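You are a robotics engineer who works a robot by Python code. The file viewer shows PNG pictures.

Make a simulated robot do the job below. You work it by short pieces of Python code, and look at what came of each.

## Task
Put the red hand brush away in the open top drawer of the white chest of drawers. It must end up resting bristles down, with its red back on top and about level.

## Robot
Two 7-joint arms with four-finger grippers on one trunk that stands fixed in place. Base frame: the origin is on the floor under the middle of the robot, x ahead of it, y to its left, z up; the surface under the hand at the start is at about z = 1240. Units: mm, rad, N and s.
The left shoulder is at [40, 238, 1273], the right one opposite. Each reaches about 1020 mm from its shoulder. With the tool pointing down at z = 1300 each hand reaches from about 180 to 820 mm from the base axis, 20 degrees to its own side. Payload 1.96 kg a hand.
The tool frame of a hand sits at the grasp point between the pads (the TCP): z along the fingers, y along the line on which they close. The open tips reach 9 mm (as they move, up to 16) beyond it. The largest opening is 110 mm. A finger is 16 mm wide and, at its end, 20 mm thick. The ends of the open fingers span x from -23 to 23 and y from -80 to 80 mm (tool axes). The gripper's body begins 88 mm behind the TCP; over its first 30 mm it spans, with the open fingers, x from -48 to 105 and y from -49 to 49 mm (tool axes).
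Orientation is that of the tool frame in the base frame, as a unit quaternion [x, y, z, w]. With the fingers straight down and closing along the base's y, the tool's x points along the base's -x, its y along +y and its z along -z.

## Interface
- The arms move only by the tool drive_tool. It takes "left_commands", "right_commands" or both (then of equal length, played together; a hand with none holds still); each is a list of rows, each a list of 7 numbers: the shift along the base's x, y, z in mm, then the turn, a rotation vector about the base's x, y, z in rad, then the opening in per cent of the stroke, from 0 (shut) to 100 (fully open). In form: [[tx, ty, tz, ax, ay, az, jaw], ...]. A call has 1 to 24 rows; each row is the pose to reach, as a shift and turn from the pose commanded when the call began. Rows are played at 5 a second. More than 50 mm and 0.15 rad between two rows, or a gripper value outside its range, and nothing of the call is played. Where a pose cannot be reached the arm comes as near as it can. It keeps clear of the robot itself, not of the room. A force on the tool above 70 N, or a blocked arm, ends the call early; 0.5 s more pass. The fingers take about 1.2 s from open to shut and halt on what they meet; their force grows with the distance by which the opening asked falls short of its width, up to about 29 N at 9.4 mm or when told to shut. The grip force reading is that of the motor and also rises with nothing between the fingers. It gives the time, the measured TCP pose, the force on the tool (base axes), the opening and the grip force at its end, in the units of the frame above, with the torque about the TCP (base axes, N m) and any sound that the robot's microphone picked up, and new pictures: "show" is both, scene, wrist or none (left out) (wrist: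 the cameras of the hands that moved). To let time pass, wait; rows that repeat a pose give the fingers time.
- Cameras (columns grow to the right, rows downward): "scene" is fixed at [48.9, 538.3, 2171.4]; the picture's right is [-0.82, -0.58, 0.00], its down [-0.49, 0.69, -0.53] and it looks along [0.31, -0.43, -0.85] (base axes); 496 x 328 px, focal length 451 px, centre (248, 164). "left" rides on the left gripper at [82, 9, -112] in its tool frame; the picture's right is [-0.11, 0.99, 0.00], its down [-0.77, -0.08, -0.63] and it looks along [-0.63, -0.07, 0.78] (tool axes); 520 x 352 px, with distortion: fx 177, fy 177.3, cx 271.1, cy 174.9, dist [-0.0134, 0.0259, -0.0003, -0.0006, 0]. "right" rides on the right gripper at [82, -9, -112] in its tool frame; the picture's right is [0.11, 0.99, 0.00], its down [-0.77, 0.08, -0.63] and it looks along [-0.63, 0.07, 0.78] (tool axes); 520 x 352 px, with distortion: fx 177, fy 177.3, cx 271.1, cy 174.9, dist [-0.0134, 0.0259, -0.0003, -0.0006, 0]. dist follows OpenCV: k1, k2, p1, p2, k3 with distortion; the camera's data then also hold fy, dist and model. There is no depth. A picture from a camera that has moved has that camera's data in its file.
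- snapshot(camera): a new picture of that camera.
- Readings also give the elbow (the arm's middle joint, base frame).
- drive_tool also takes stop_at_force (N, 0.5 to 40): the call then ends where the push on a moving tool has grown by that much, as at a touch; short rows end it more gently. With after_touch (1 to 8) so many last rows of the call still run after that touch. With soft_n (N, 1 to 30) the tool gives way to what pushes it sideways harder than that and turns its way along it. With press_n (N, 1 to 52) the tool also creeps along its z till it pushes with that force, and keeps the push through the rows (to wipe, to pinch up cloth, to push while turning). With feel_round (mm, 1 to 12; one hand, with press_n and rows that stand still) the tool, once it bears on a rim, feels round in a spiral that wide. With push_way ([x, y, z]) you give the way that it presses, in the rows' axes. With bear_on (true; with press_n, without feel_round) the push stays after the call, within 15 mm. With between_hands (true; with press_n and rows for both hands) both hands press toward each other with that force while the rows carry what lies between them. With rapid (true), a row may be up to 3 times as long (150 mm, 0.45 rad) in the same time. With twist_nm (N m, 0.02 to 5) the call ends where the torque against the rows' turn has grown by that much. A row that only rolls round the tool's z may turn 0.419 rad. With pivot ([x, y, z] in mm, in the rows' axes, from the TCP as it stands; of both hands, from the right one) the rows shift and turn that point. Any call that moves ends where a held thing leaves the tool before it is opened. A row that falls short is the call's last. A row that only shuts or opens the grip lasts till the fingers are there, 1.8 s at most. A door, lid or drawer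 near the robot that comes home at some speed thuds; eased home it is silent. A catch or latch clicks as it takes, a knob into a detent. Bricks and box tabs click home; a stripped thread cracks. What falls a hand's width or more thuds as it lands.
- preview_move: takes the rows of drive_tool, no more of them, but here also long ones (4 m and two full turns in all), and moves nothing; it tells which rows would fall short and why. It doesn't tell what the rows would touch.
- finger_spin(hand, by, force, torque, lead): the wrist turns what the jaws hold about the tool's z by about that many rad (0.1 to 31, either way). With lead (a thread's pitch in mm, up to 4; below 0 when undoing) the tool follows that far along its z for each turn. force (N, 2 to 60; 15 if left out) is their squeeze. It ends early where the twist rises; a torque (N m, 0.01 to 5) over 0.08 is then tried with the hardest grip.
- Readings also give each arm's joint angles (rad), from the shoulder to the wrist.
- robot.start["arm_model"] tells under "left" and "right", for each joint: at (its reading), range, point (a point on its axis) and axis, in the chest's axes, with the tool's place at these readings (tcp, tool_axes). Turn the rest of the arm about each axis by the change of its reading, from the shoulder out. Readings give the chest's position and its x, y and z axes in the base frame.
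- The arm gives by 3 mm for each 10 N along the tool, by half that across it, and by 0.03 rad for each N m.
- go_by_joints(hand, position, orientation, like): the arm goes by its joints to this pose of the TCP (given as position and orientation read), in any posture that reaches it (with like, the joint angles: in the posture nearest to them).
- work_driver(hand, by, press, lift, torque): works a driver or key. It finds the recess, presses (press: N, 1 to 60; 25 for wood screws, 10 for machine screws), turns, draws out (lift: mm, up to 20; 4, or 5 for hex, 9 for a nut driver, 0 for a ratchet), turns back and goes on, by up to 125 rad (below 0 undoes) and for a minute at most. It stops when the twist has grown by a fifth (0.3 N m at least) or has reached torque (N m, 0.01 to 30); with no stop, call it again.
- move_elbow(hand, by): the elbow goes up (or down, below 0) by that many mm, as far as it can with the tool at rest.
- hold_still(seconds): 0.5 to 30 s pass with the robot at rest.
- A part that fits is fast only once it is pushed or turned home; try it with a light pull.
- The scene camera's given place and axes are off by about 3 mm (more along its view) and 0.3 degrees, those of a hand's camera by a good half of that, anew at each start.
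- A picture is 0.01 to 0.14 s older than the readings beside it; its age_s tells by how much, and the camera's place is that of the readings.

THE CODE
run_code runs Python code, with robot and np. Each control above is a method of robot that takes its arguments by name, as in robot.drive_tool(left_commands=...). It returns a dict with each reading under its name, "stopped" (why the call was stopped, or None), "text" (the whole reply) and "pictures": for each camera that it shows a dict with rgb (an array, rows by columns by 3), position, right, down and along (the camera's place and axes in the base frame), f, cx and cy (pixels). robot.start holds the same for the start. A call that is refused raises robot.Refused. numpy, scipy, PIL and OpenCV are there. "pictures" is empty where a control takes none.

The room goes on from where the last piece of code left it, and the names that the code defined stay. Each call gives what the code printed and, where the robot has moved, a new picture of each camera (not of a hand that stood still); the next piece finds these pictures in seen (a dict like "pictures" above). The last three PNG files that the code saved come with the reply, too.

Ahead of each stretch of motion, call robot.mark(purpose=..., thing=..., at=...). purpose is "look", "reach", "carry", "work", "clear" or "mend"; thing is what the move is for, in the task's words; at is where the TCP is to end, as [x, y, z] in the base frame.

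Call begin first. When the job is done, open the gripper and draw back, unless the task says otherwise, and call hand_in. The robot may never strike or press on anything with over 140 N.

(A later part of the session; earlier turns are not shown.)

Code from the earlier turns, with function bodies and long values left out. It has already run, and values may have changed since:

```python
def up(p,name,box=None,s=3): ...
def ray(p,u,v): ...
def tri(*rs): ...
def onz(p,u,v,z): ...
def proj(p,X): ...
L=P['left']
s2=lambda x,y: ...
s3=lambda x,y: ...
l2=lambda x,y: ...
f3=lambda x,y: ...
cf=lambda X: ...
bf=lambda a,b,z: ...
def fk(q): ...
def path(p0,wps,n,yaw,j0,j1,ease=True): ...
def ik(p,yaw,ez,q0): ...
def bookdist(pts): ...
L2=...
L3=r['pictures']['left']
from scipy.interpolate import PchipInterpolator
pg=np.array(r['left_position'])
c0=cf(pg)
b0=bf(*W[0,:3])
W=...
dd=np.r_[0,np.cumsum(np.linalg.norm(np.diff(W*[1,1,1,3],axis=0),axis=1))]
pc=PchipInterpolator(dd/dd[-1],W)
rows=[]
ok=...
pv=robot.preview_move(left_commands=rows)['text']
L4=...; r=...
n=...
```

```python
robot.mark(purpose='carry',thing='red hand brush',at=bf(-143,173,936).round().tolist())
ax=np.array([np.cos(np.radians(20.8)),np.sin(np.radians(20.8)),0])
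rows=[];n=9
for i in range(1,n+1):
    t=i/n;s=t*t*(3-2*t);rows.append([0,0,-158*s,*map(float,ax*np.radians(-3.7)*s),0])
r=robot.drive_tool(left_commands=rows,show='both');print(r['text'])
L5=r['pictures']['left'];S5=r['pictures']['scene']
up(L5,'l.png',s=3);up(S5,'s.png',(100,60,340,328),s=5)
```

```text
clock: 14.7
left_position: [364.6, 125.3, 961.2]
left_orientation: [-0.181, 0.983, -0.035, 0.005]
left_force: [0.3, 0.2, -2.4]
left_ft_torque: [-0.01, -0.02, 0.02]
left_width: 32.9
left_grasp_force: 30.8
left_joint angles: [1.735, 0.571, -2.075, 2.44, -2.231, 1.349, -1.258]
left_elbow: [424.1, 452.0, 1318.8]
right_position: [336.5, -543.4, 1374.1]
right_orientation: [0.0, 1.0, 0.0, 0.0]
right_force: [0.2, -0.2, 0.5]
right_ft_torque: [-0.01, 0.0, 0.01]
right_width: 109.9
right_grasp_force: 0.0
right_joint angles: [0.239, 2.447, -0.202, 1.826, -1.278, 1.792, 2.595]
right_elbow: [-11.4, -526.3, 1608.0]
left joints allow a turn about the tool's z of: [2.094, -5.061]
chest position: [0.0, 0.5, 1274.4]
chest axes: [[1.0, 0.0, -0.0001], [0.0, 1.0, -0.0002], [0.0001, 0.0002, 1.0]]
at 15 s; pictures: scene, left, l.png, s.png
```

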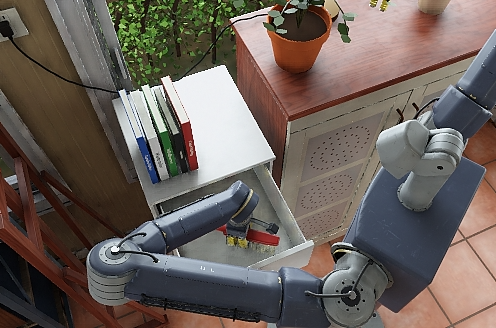

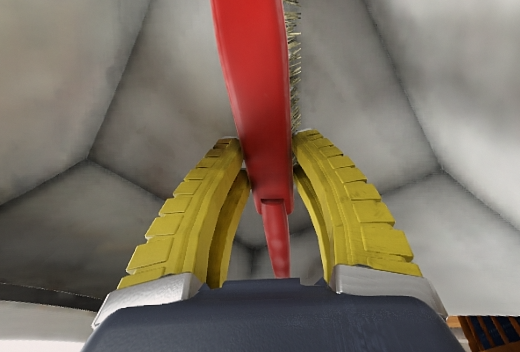

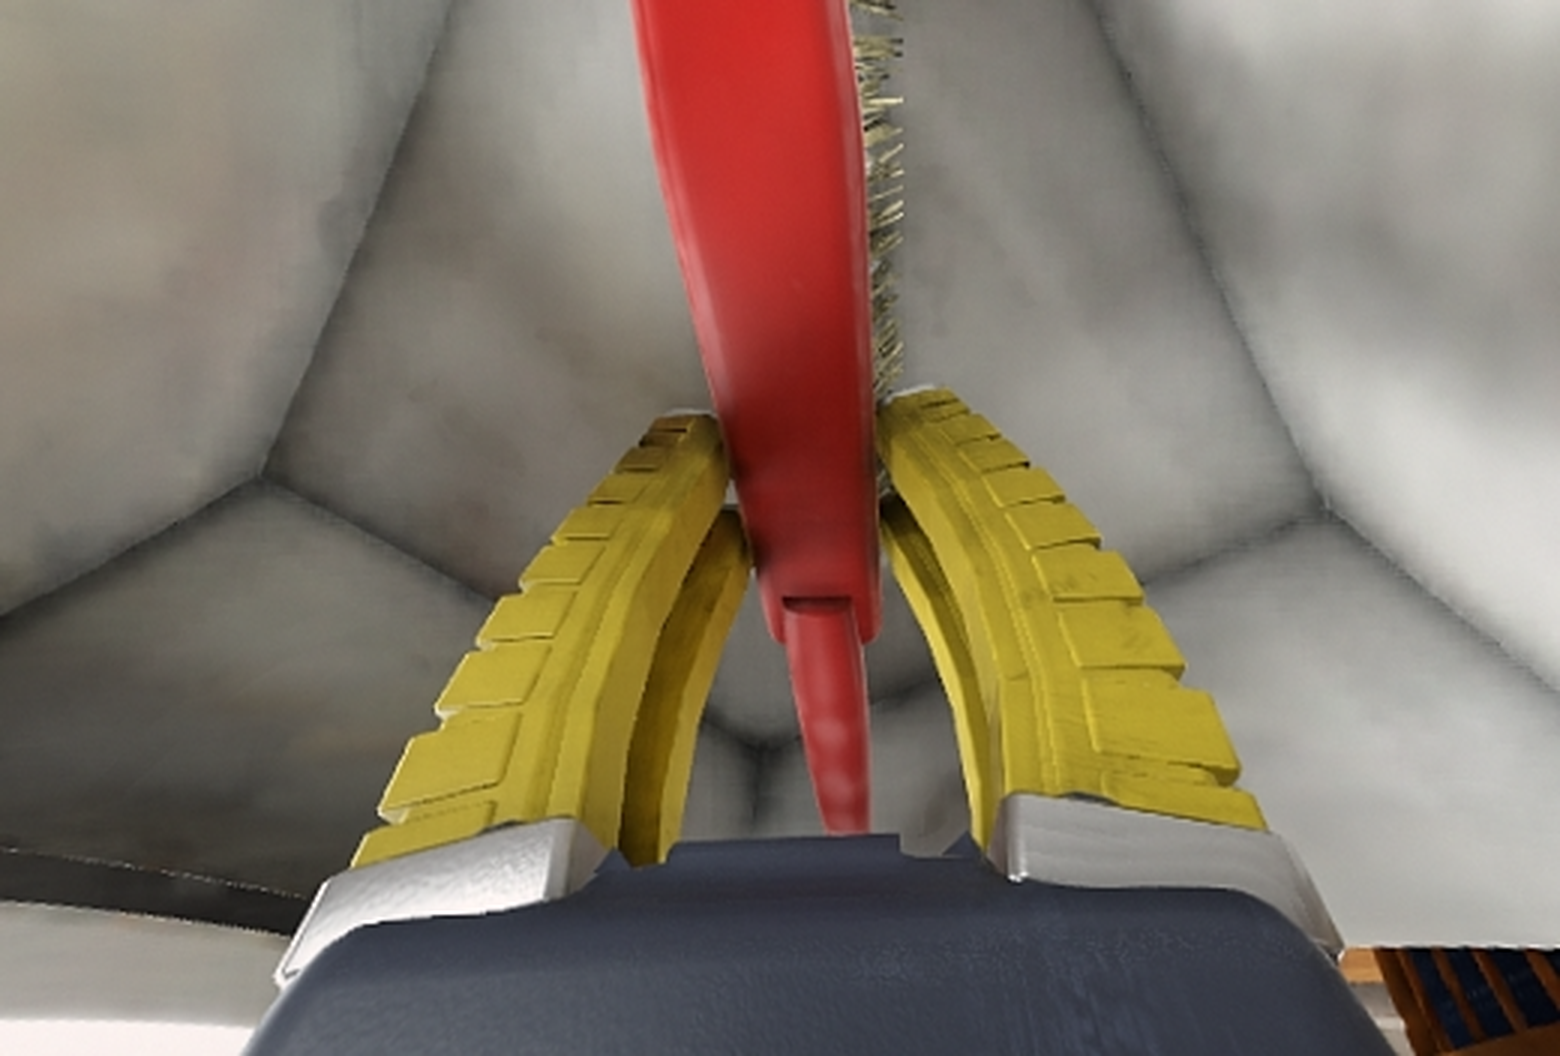

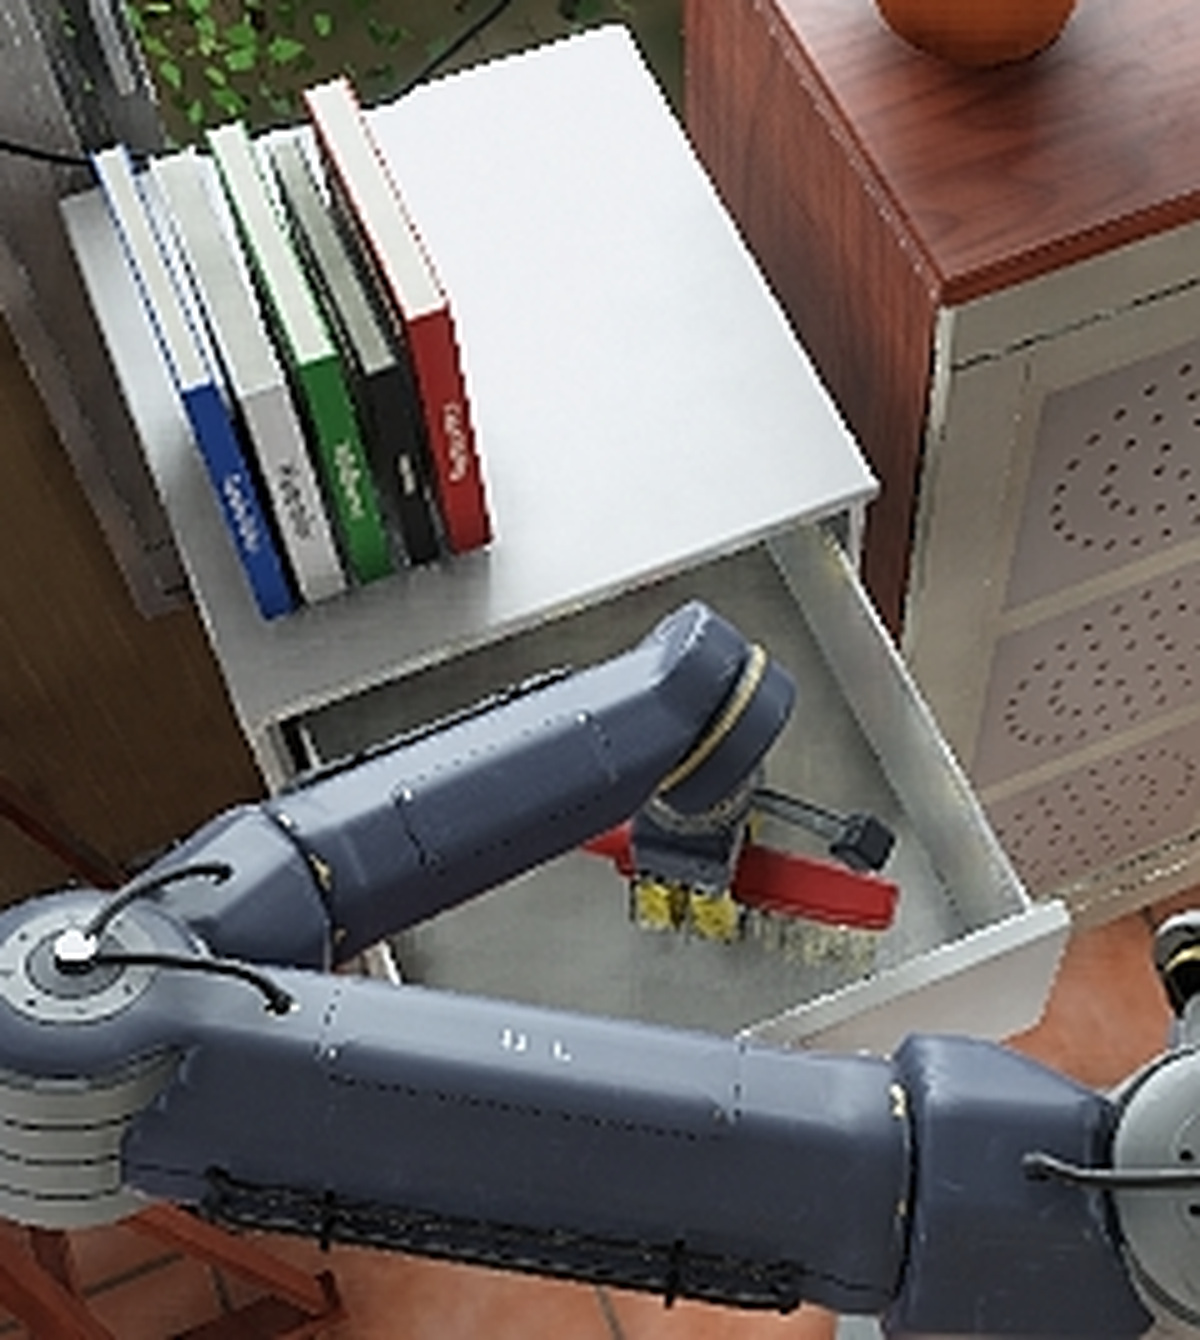

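```python
zs=[]
for n,a,b,c in [('floor BR',(500,372),(424,360),(263,474)),('floor FL',(988,148),(1127,354),(1325,510))]:
    X,e=tri(ray(L,*f3(*a)),ray(L4,*f3(*b)),ray(L5,*f3(*c)));print(n,cf(X),e);zs.append(X[2])
zt=np.mean(zs)+51.5;D=961.2-zt;print(zt,D)
dz=[];z=0
while z<D+10 and len(dz)<24:
    z+=4.5 if z<D-9 else 2;dz.append(z)
r=robot.drive_tool(left_commands=[[0,0,-z,0,0,0,0] for z in dz],stop_at_force=2.5,show='both');print(r['text'])
L6=r['pictures']['left'];S6=r['pictures']['scene']
up(L6,'l.png',s=3)
```

```text
floor BR [ 89.  29. 878.] [0.7, 0.8, 0.1]
floor FL [-259.  354.  881.] [1.4, 0.8, 1.5]
930.7 30.5
clock: 17.6
left_position: [365.5, 126.6, 928.3]
left_orientation: [-0.182, 0.983, -0.033, 0.006]
left_force: [-1.2, -0.9, -1.7]
left_ft_torque: [-0.01, 0.04, -0.01]
left_width: 32.9
left_grasp_force: 29.8
left_joint angles: [1.672, 0.557, -2.114, 2.412, -2.314, 1.337, -1.237]
left_elbow: [433.3, 449.3, 1290.7]
right_position: [336.5, -543.6, 1374.0]
right_orientation: [0.0, 1.0, 0.0, 0.0]
right_force: [0.3, 0.1, -0.6]
right_ft_torque: [0.0, 0.01, 0.02]
right_width: 109.9
right_grasp_force: 0.1
right_joint angles: [0.239, 2.447, -0.202, 1.826, -1.278, 1.792, 2.595]
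right_elbow: [-11.4, -526.3, 1608.0]
left joints allow a turn about the tool's z of: [2.094, -4.887]
chest position: [-0.1, 0.3, 1274.4]
chest axes: [[1.0, 0.0, 0.0], [0.0, 1.0, 0.0], [0.0, 0.0, 1.0]]
stopped in row 12 (left hand): the force on the tool changed by as much as was asked; the commanded pose now lies on the row's line, as far along as the tool got
at 18 s; pictures: scene, left, l.png
```

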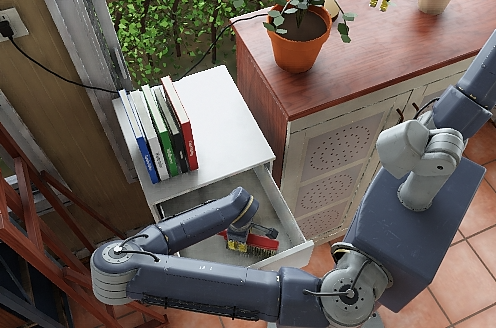

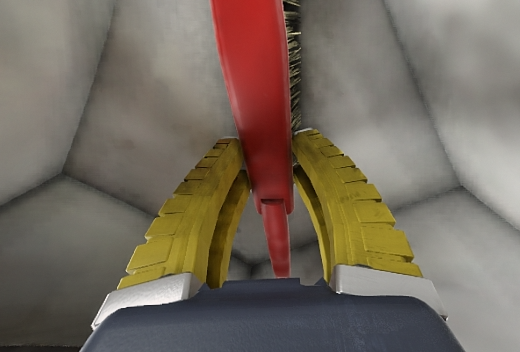

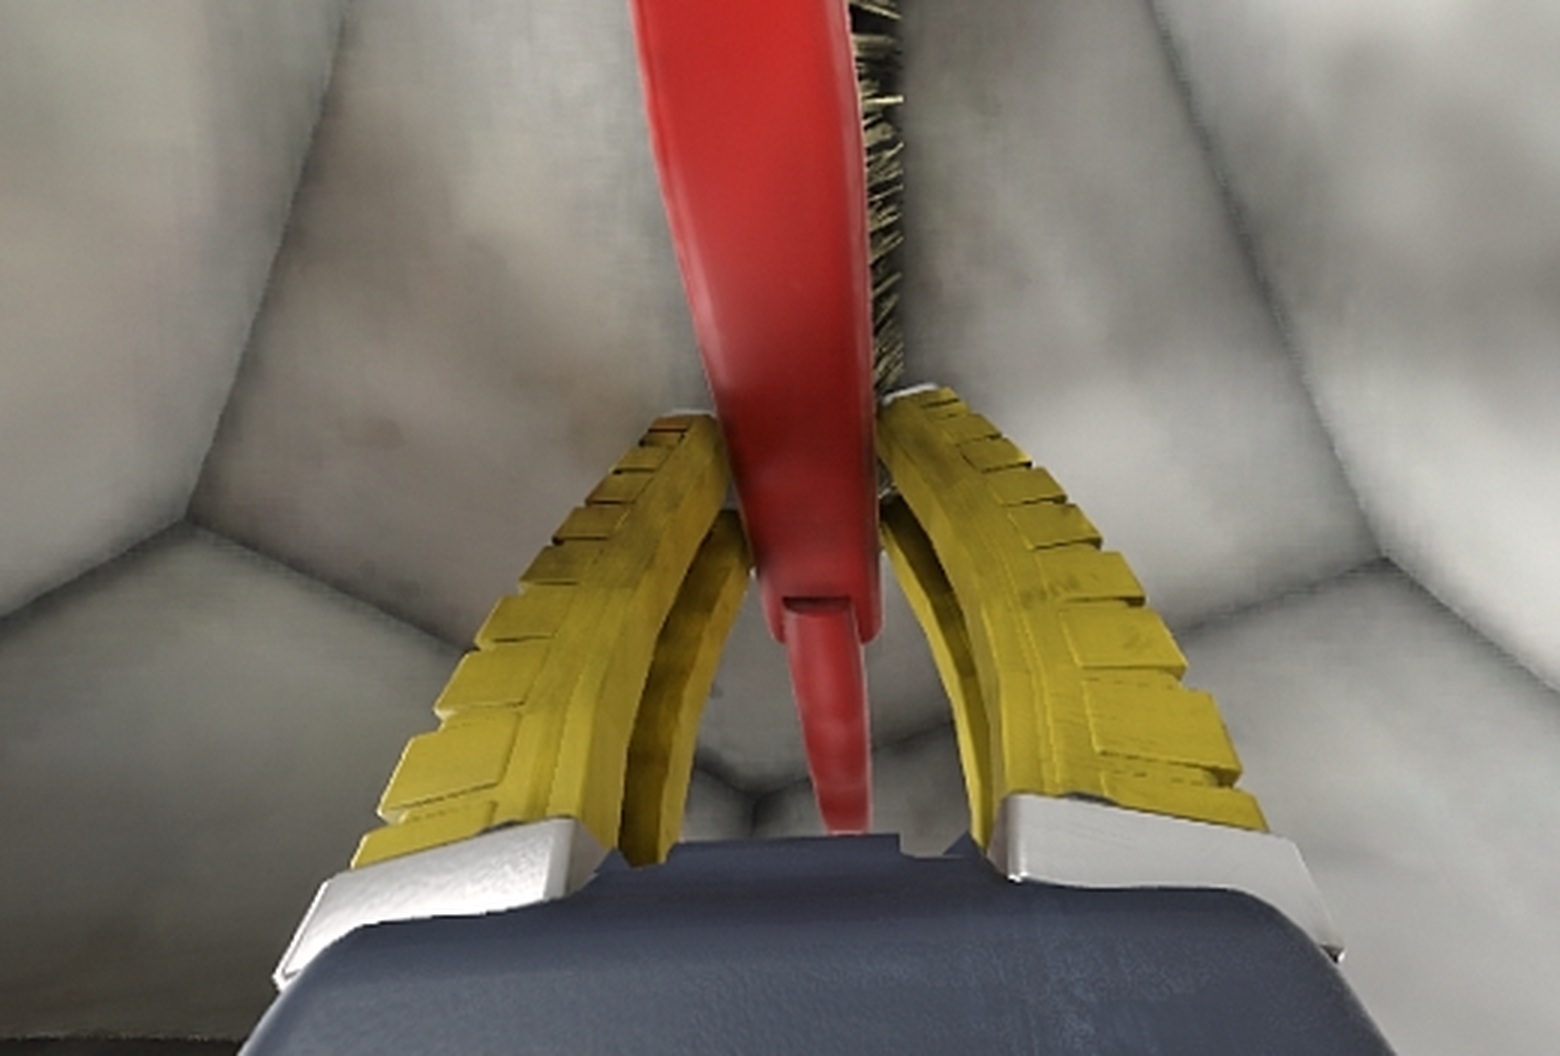

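```python
robot.mark(purpose='clear',thing='red hand brush',at=[365,135,1200])
r=robot.drive_tool(left_commands=[[0,0,-0.6,0,0,0,j] for j in (34,42,54,66)],show='both');print(r['text'])
L7=r['pictures']['left'];up(L7,'l.png',s=3)
```

```text
clock: 19.8
left_position: [364.9, 126.4, 928.3]
left_orientation: [-0.182, 0.983, -0.033, 0.006]
left_force: [0.5, -0.4, -0.3]
left_mean force: [0.14, 0.12, -0.27]
left_ft_torque: [0.0, -0.01, -0.01]
left_width: 74.0
left_grasp_force: 1.9
left_joint angles: [1.67, 0.557, -2.115, 2.412, -2.316, 1.337, -1.239]
left_elbow: [433.3, 449.3, 1290.7]
right_position: [336.4, -543.6, 1374.0]
right_orientation: [0.0, 1.0, 0.0, 0.0]
right_force: [-0.1, 0.5, -0.8]
right_mean force: [0.08, 0.15, 0.22]
right_ft_torque: [-0.02, 0.03, -0.03]
right_width: 109.9
right_grasp_force: 0.1
right_joint angles: [0.239, 2.447, -0.202, 1.826, -1.278, 1.792, 2.595]
right_elbow: [-11.4, -526.3, 1608.0]
left joints allow a turn about the tool's z of: [2.094, -4.887]
chest position: [-0.1, 0.3, 1274.4]
chest axes: [[1.0, 0.0, 0.0], [0.0, 1.0, 0.0], [0.0, 0.0, 1.0]]
at 20 s; pictures: scene, left, l.png
```

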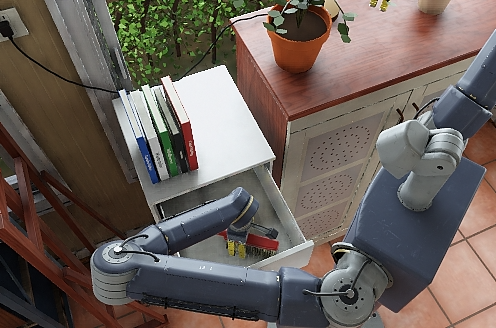

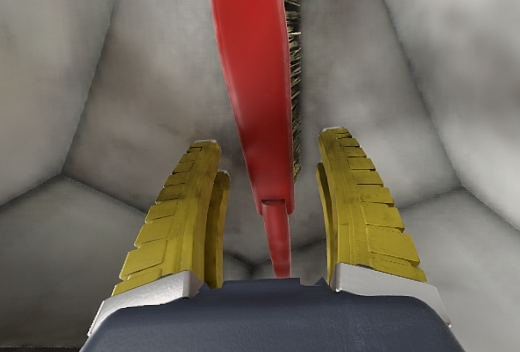

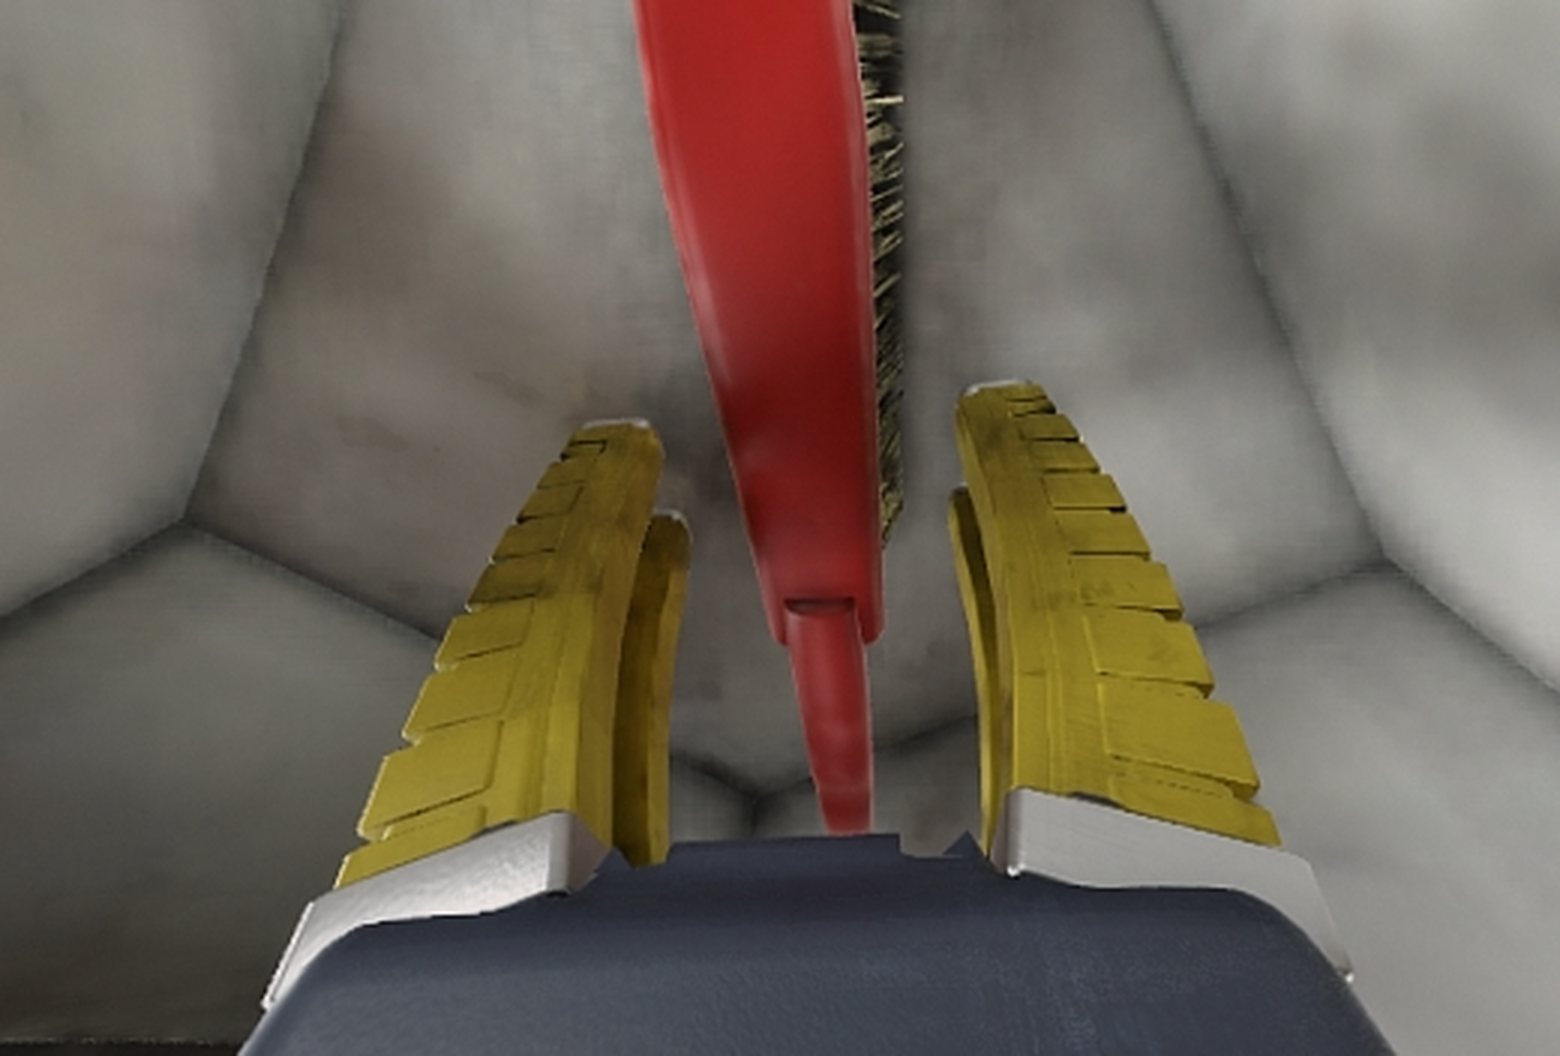

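```python
rows=[];n=11
for i in range(1,n+1):
    t=i/n;s=t*t*(3-2*t);rows.append([0,9*s,272*s,*map(float,ax*np.radians(3.7)*s),66+34*s])
r=robot.drive_tool(left_commands=rows,show='both');print(r['text'])
L8=r['pictures']['left'];S8=r['pictures']['scene']
up(L8,'l.png',s=3);up(S8,'s.png',(100,20,340,328),s=5)
```

```text
clock: 22.5
left_position: [364.8, 135.9, 1200.7]
left_orientation: [-0.184, 0.983, -0.003, -0.001]
left_force: [0.2, 0.0, -0.4]
left_ft_torque: [-0.01, 0.0, -0.01]
left_width: 110.0
left_grasp_force: 0.0
left_joint angles: [2.187, 0.641, -1.778, 2.353, -1.578, 1.623, -1.649]
left_elbow: [349.8, 477.4, 1483.3]
right_position: [336.5, -543.6, 1374.0]
right_orientation: [0.0, 1.0, 0.0, 0.0]
right_force: [0.1, -0.5, 0.6]
right_ft_torque: [0.02, -0.01, 0.0]
right_width: 109.9
right_grasp_force: 0.1
right_joint angles: [0.239, 2.447, -0.202, 1.826, -1.278, 1.792, 2.595]
right_elbow: [-11.4, -526.3, 1608.0]
left joints allow a turn about the tool's z of: [1.222, -4.538]
chest position: [0.0, 0.3, 1274.4]
chest axes: [[1.0, 0.0, -0.0001], [0.0, 1.0, 0.0], [0.0001, 0.0, 1.0]]
at 22 s; pictures: scene, left, l.png, s.png
```

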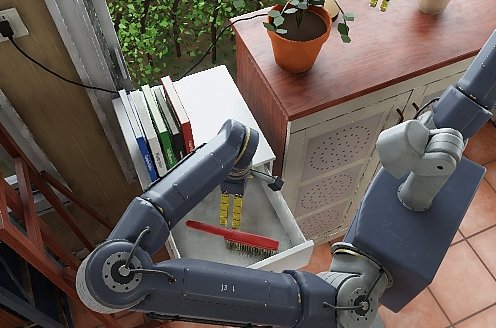

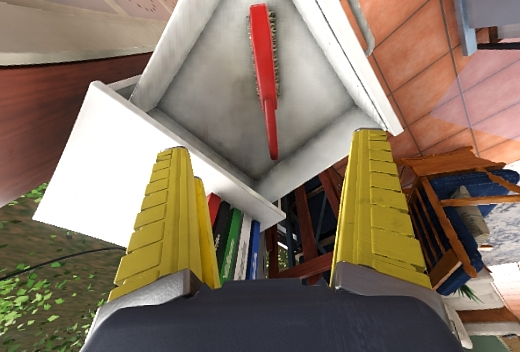

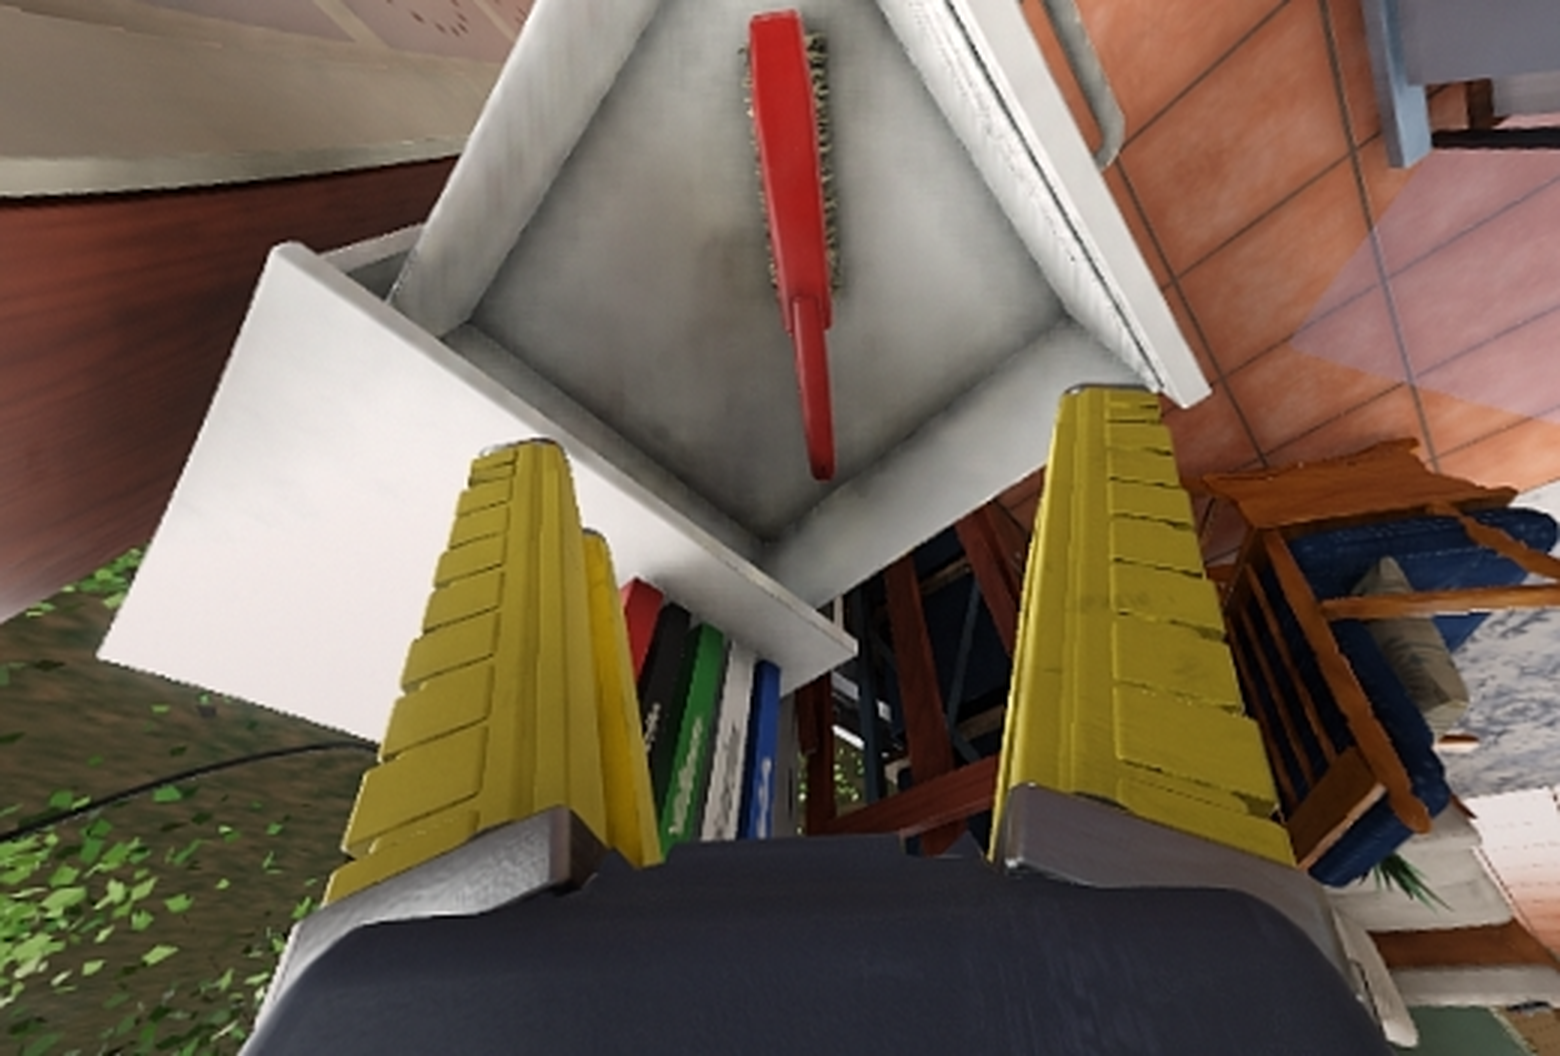

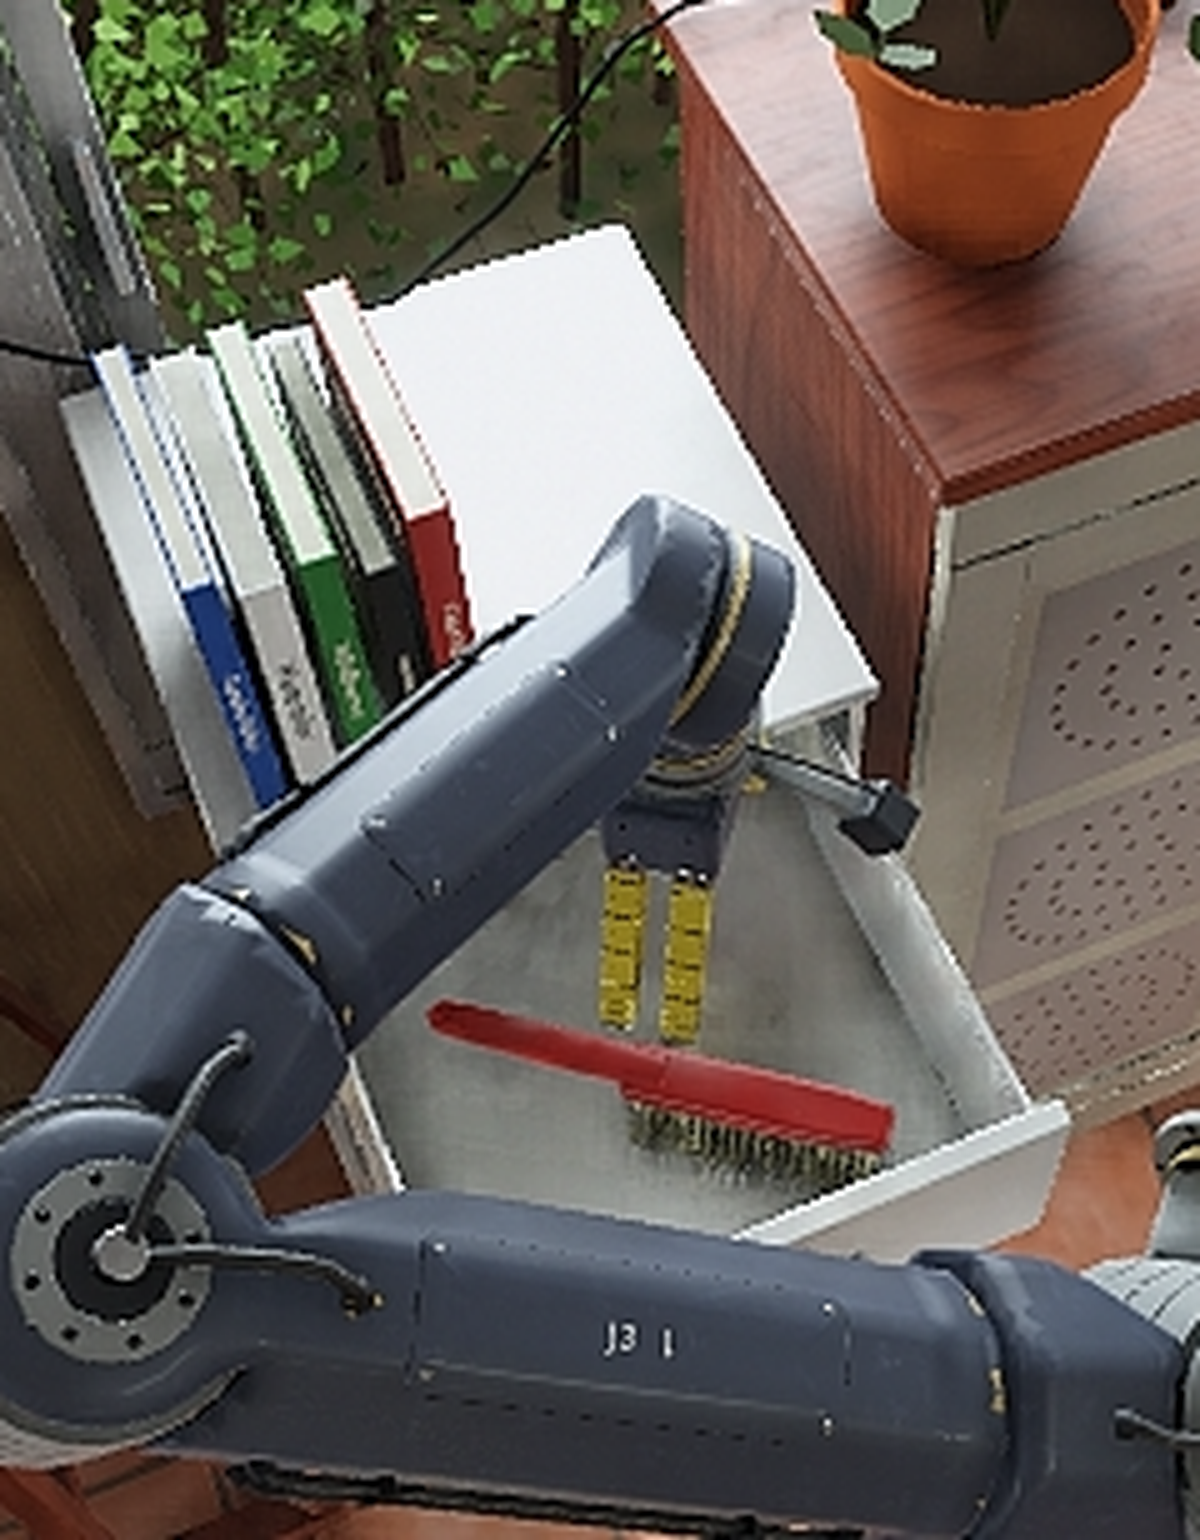

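```python
s5=lambda x,y:(100+x/5-.5,20+y/5-.5)
A,e1=tri(ray(S8,*s5(428,1014)),ray(L8,*f3(823,480)));B,e2=tri(ray(S8,*s5(890,1121)),ray(L8,*f3(774,14)))
print(cf(A),e1,cf(B),e2,np.degrees(np.arctan2(A[2]-B[2],np.linalg.norm((A-B)[:2]))))
```

```text
[-34. 309. 932.] [0.6, 0.6] [-212.   86.  951.] [2.2, 2.2] -3.7507919375177323
at 22 s; pictures: none, as the robot has not moved
```

Request:
hand_in()

```text
Handed in.
```

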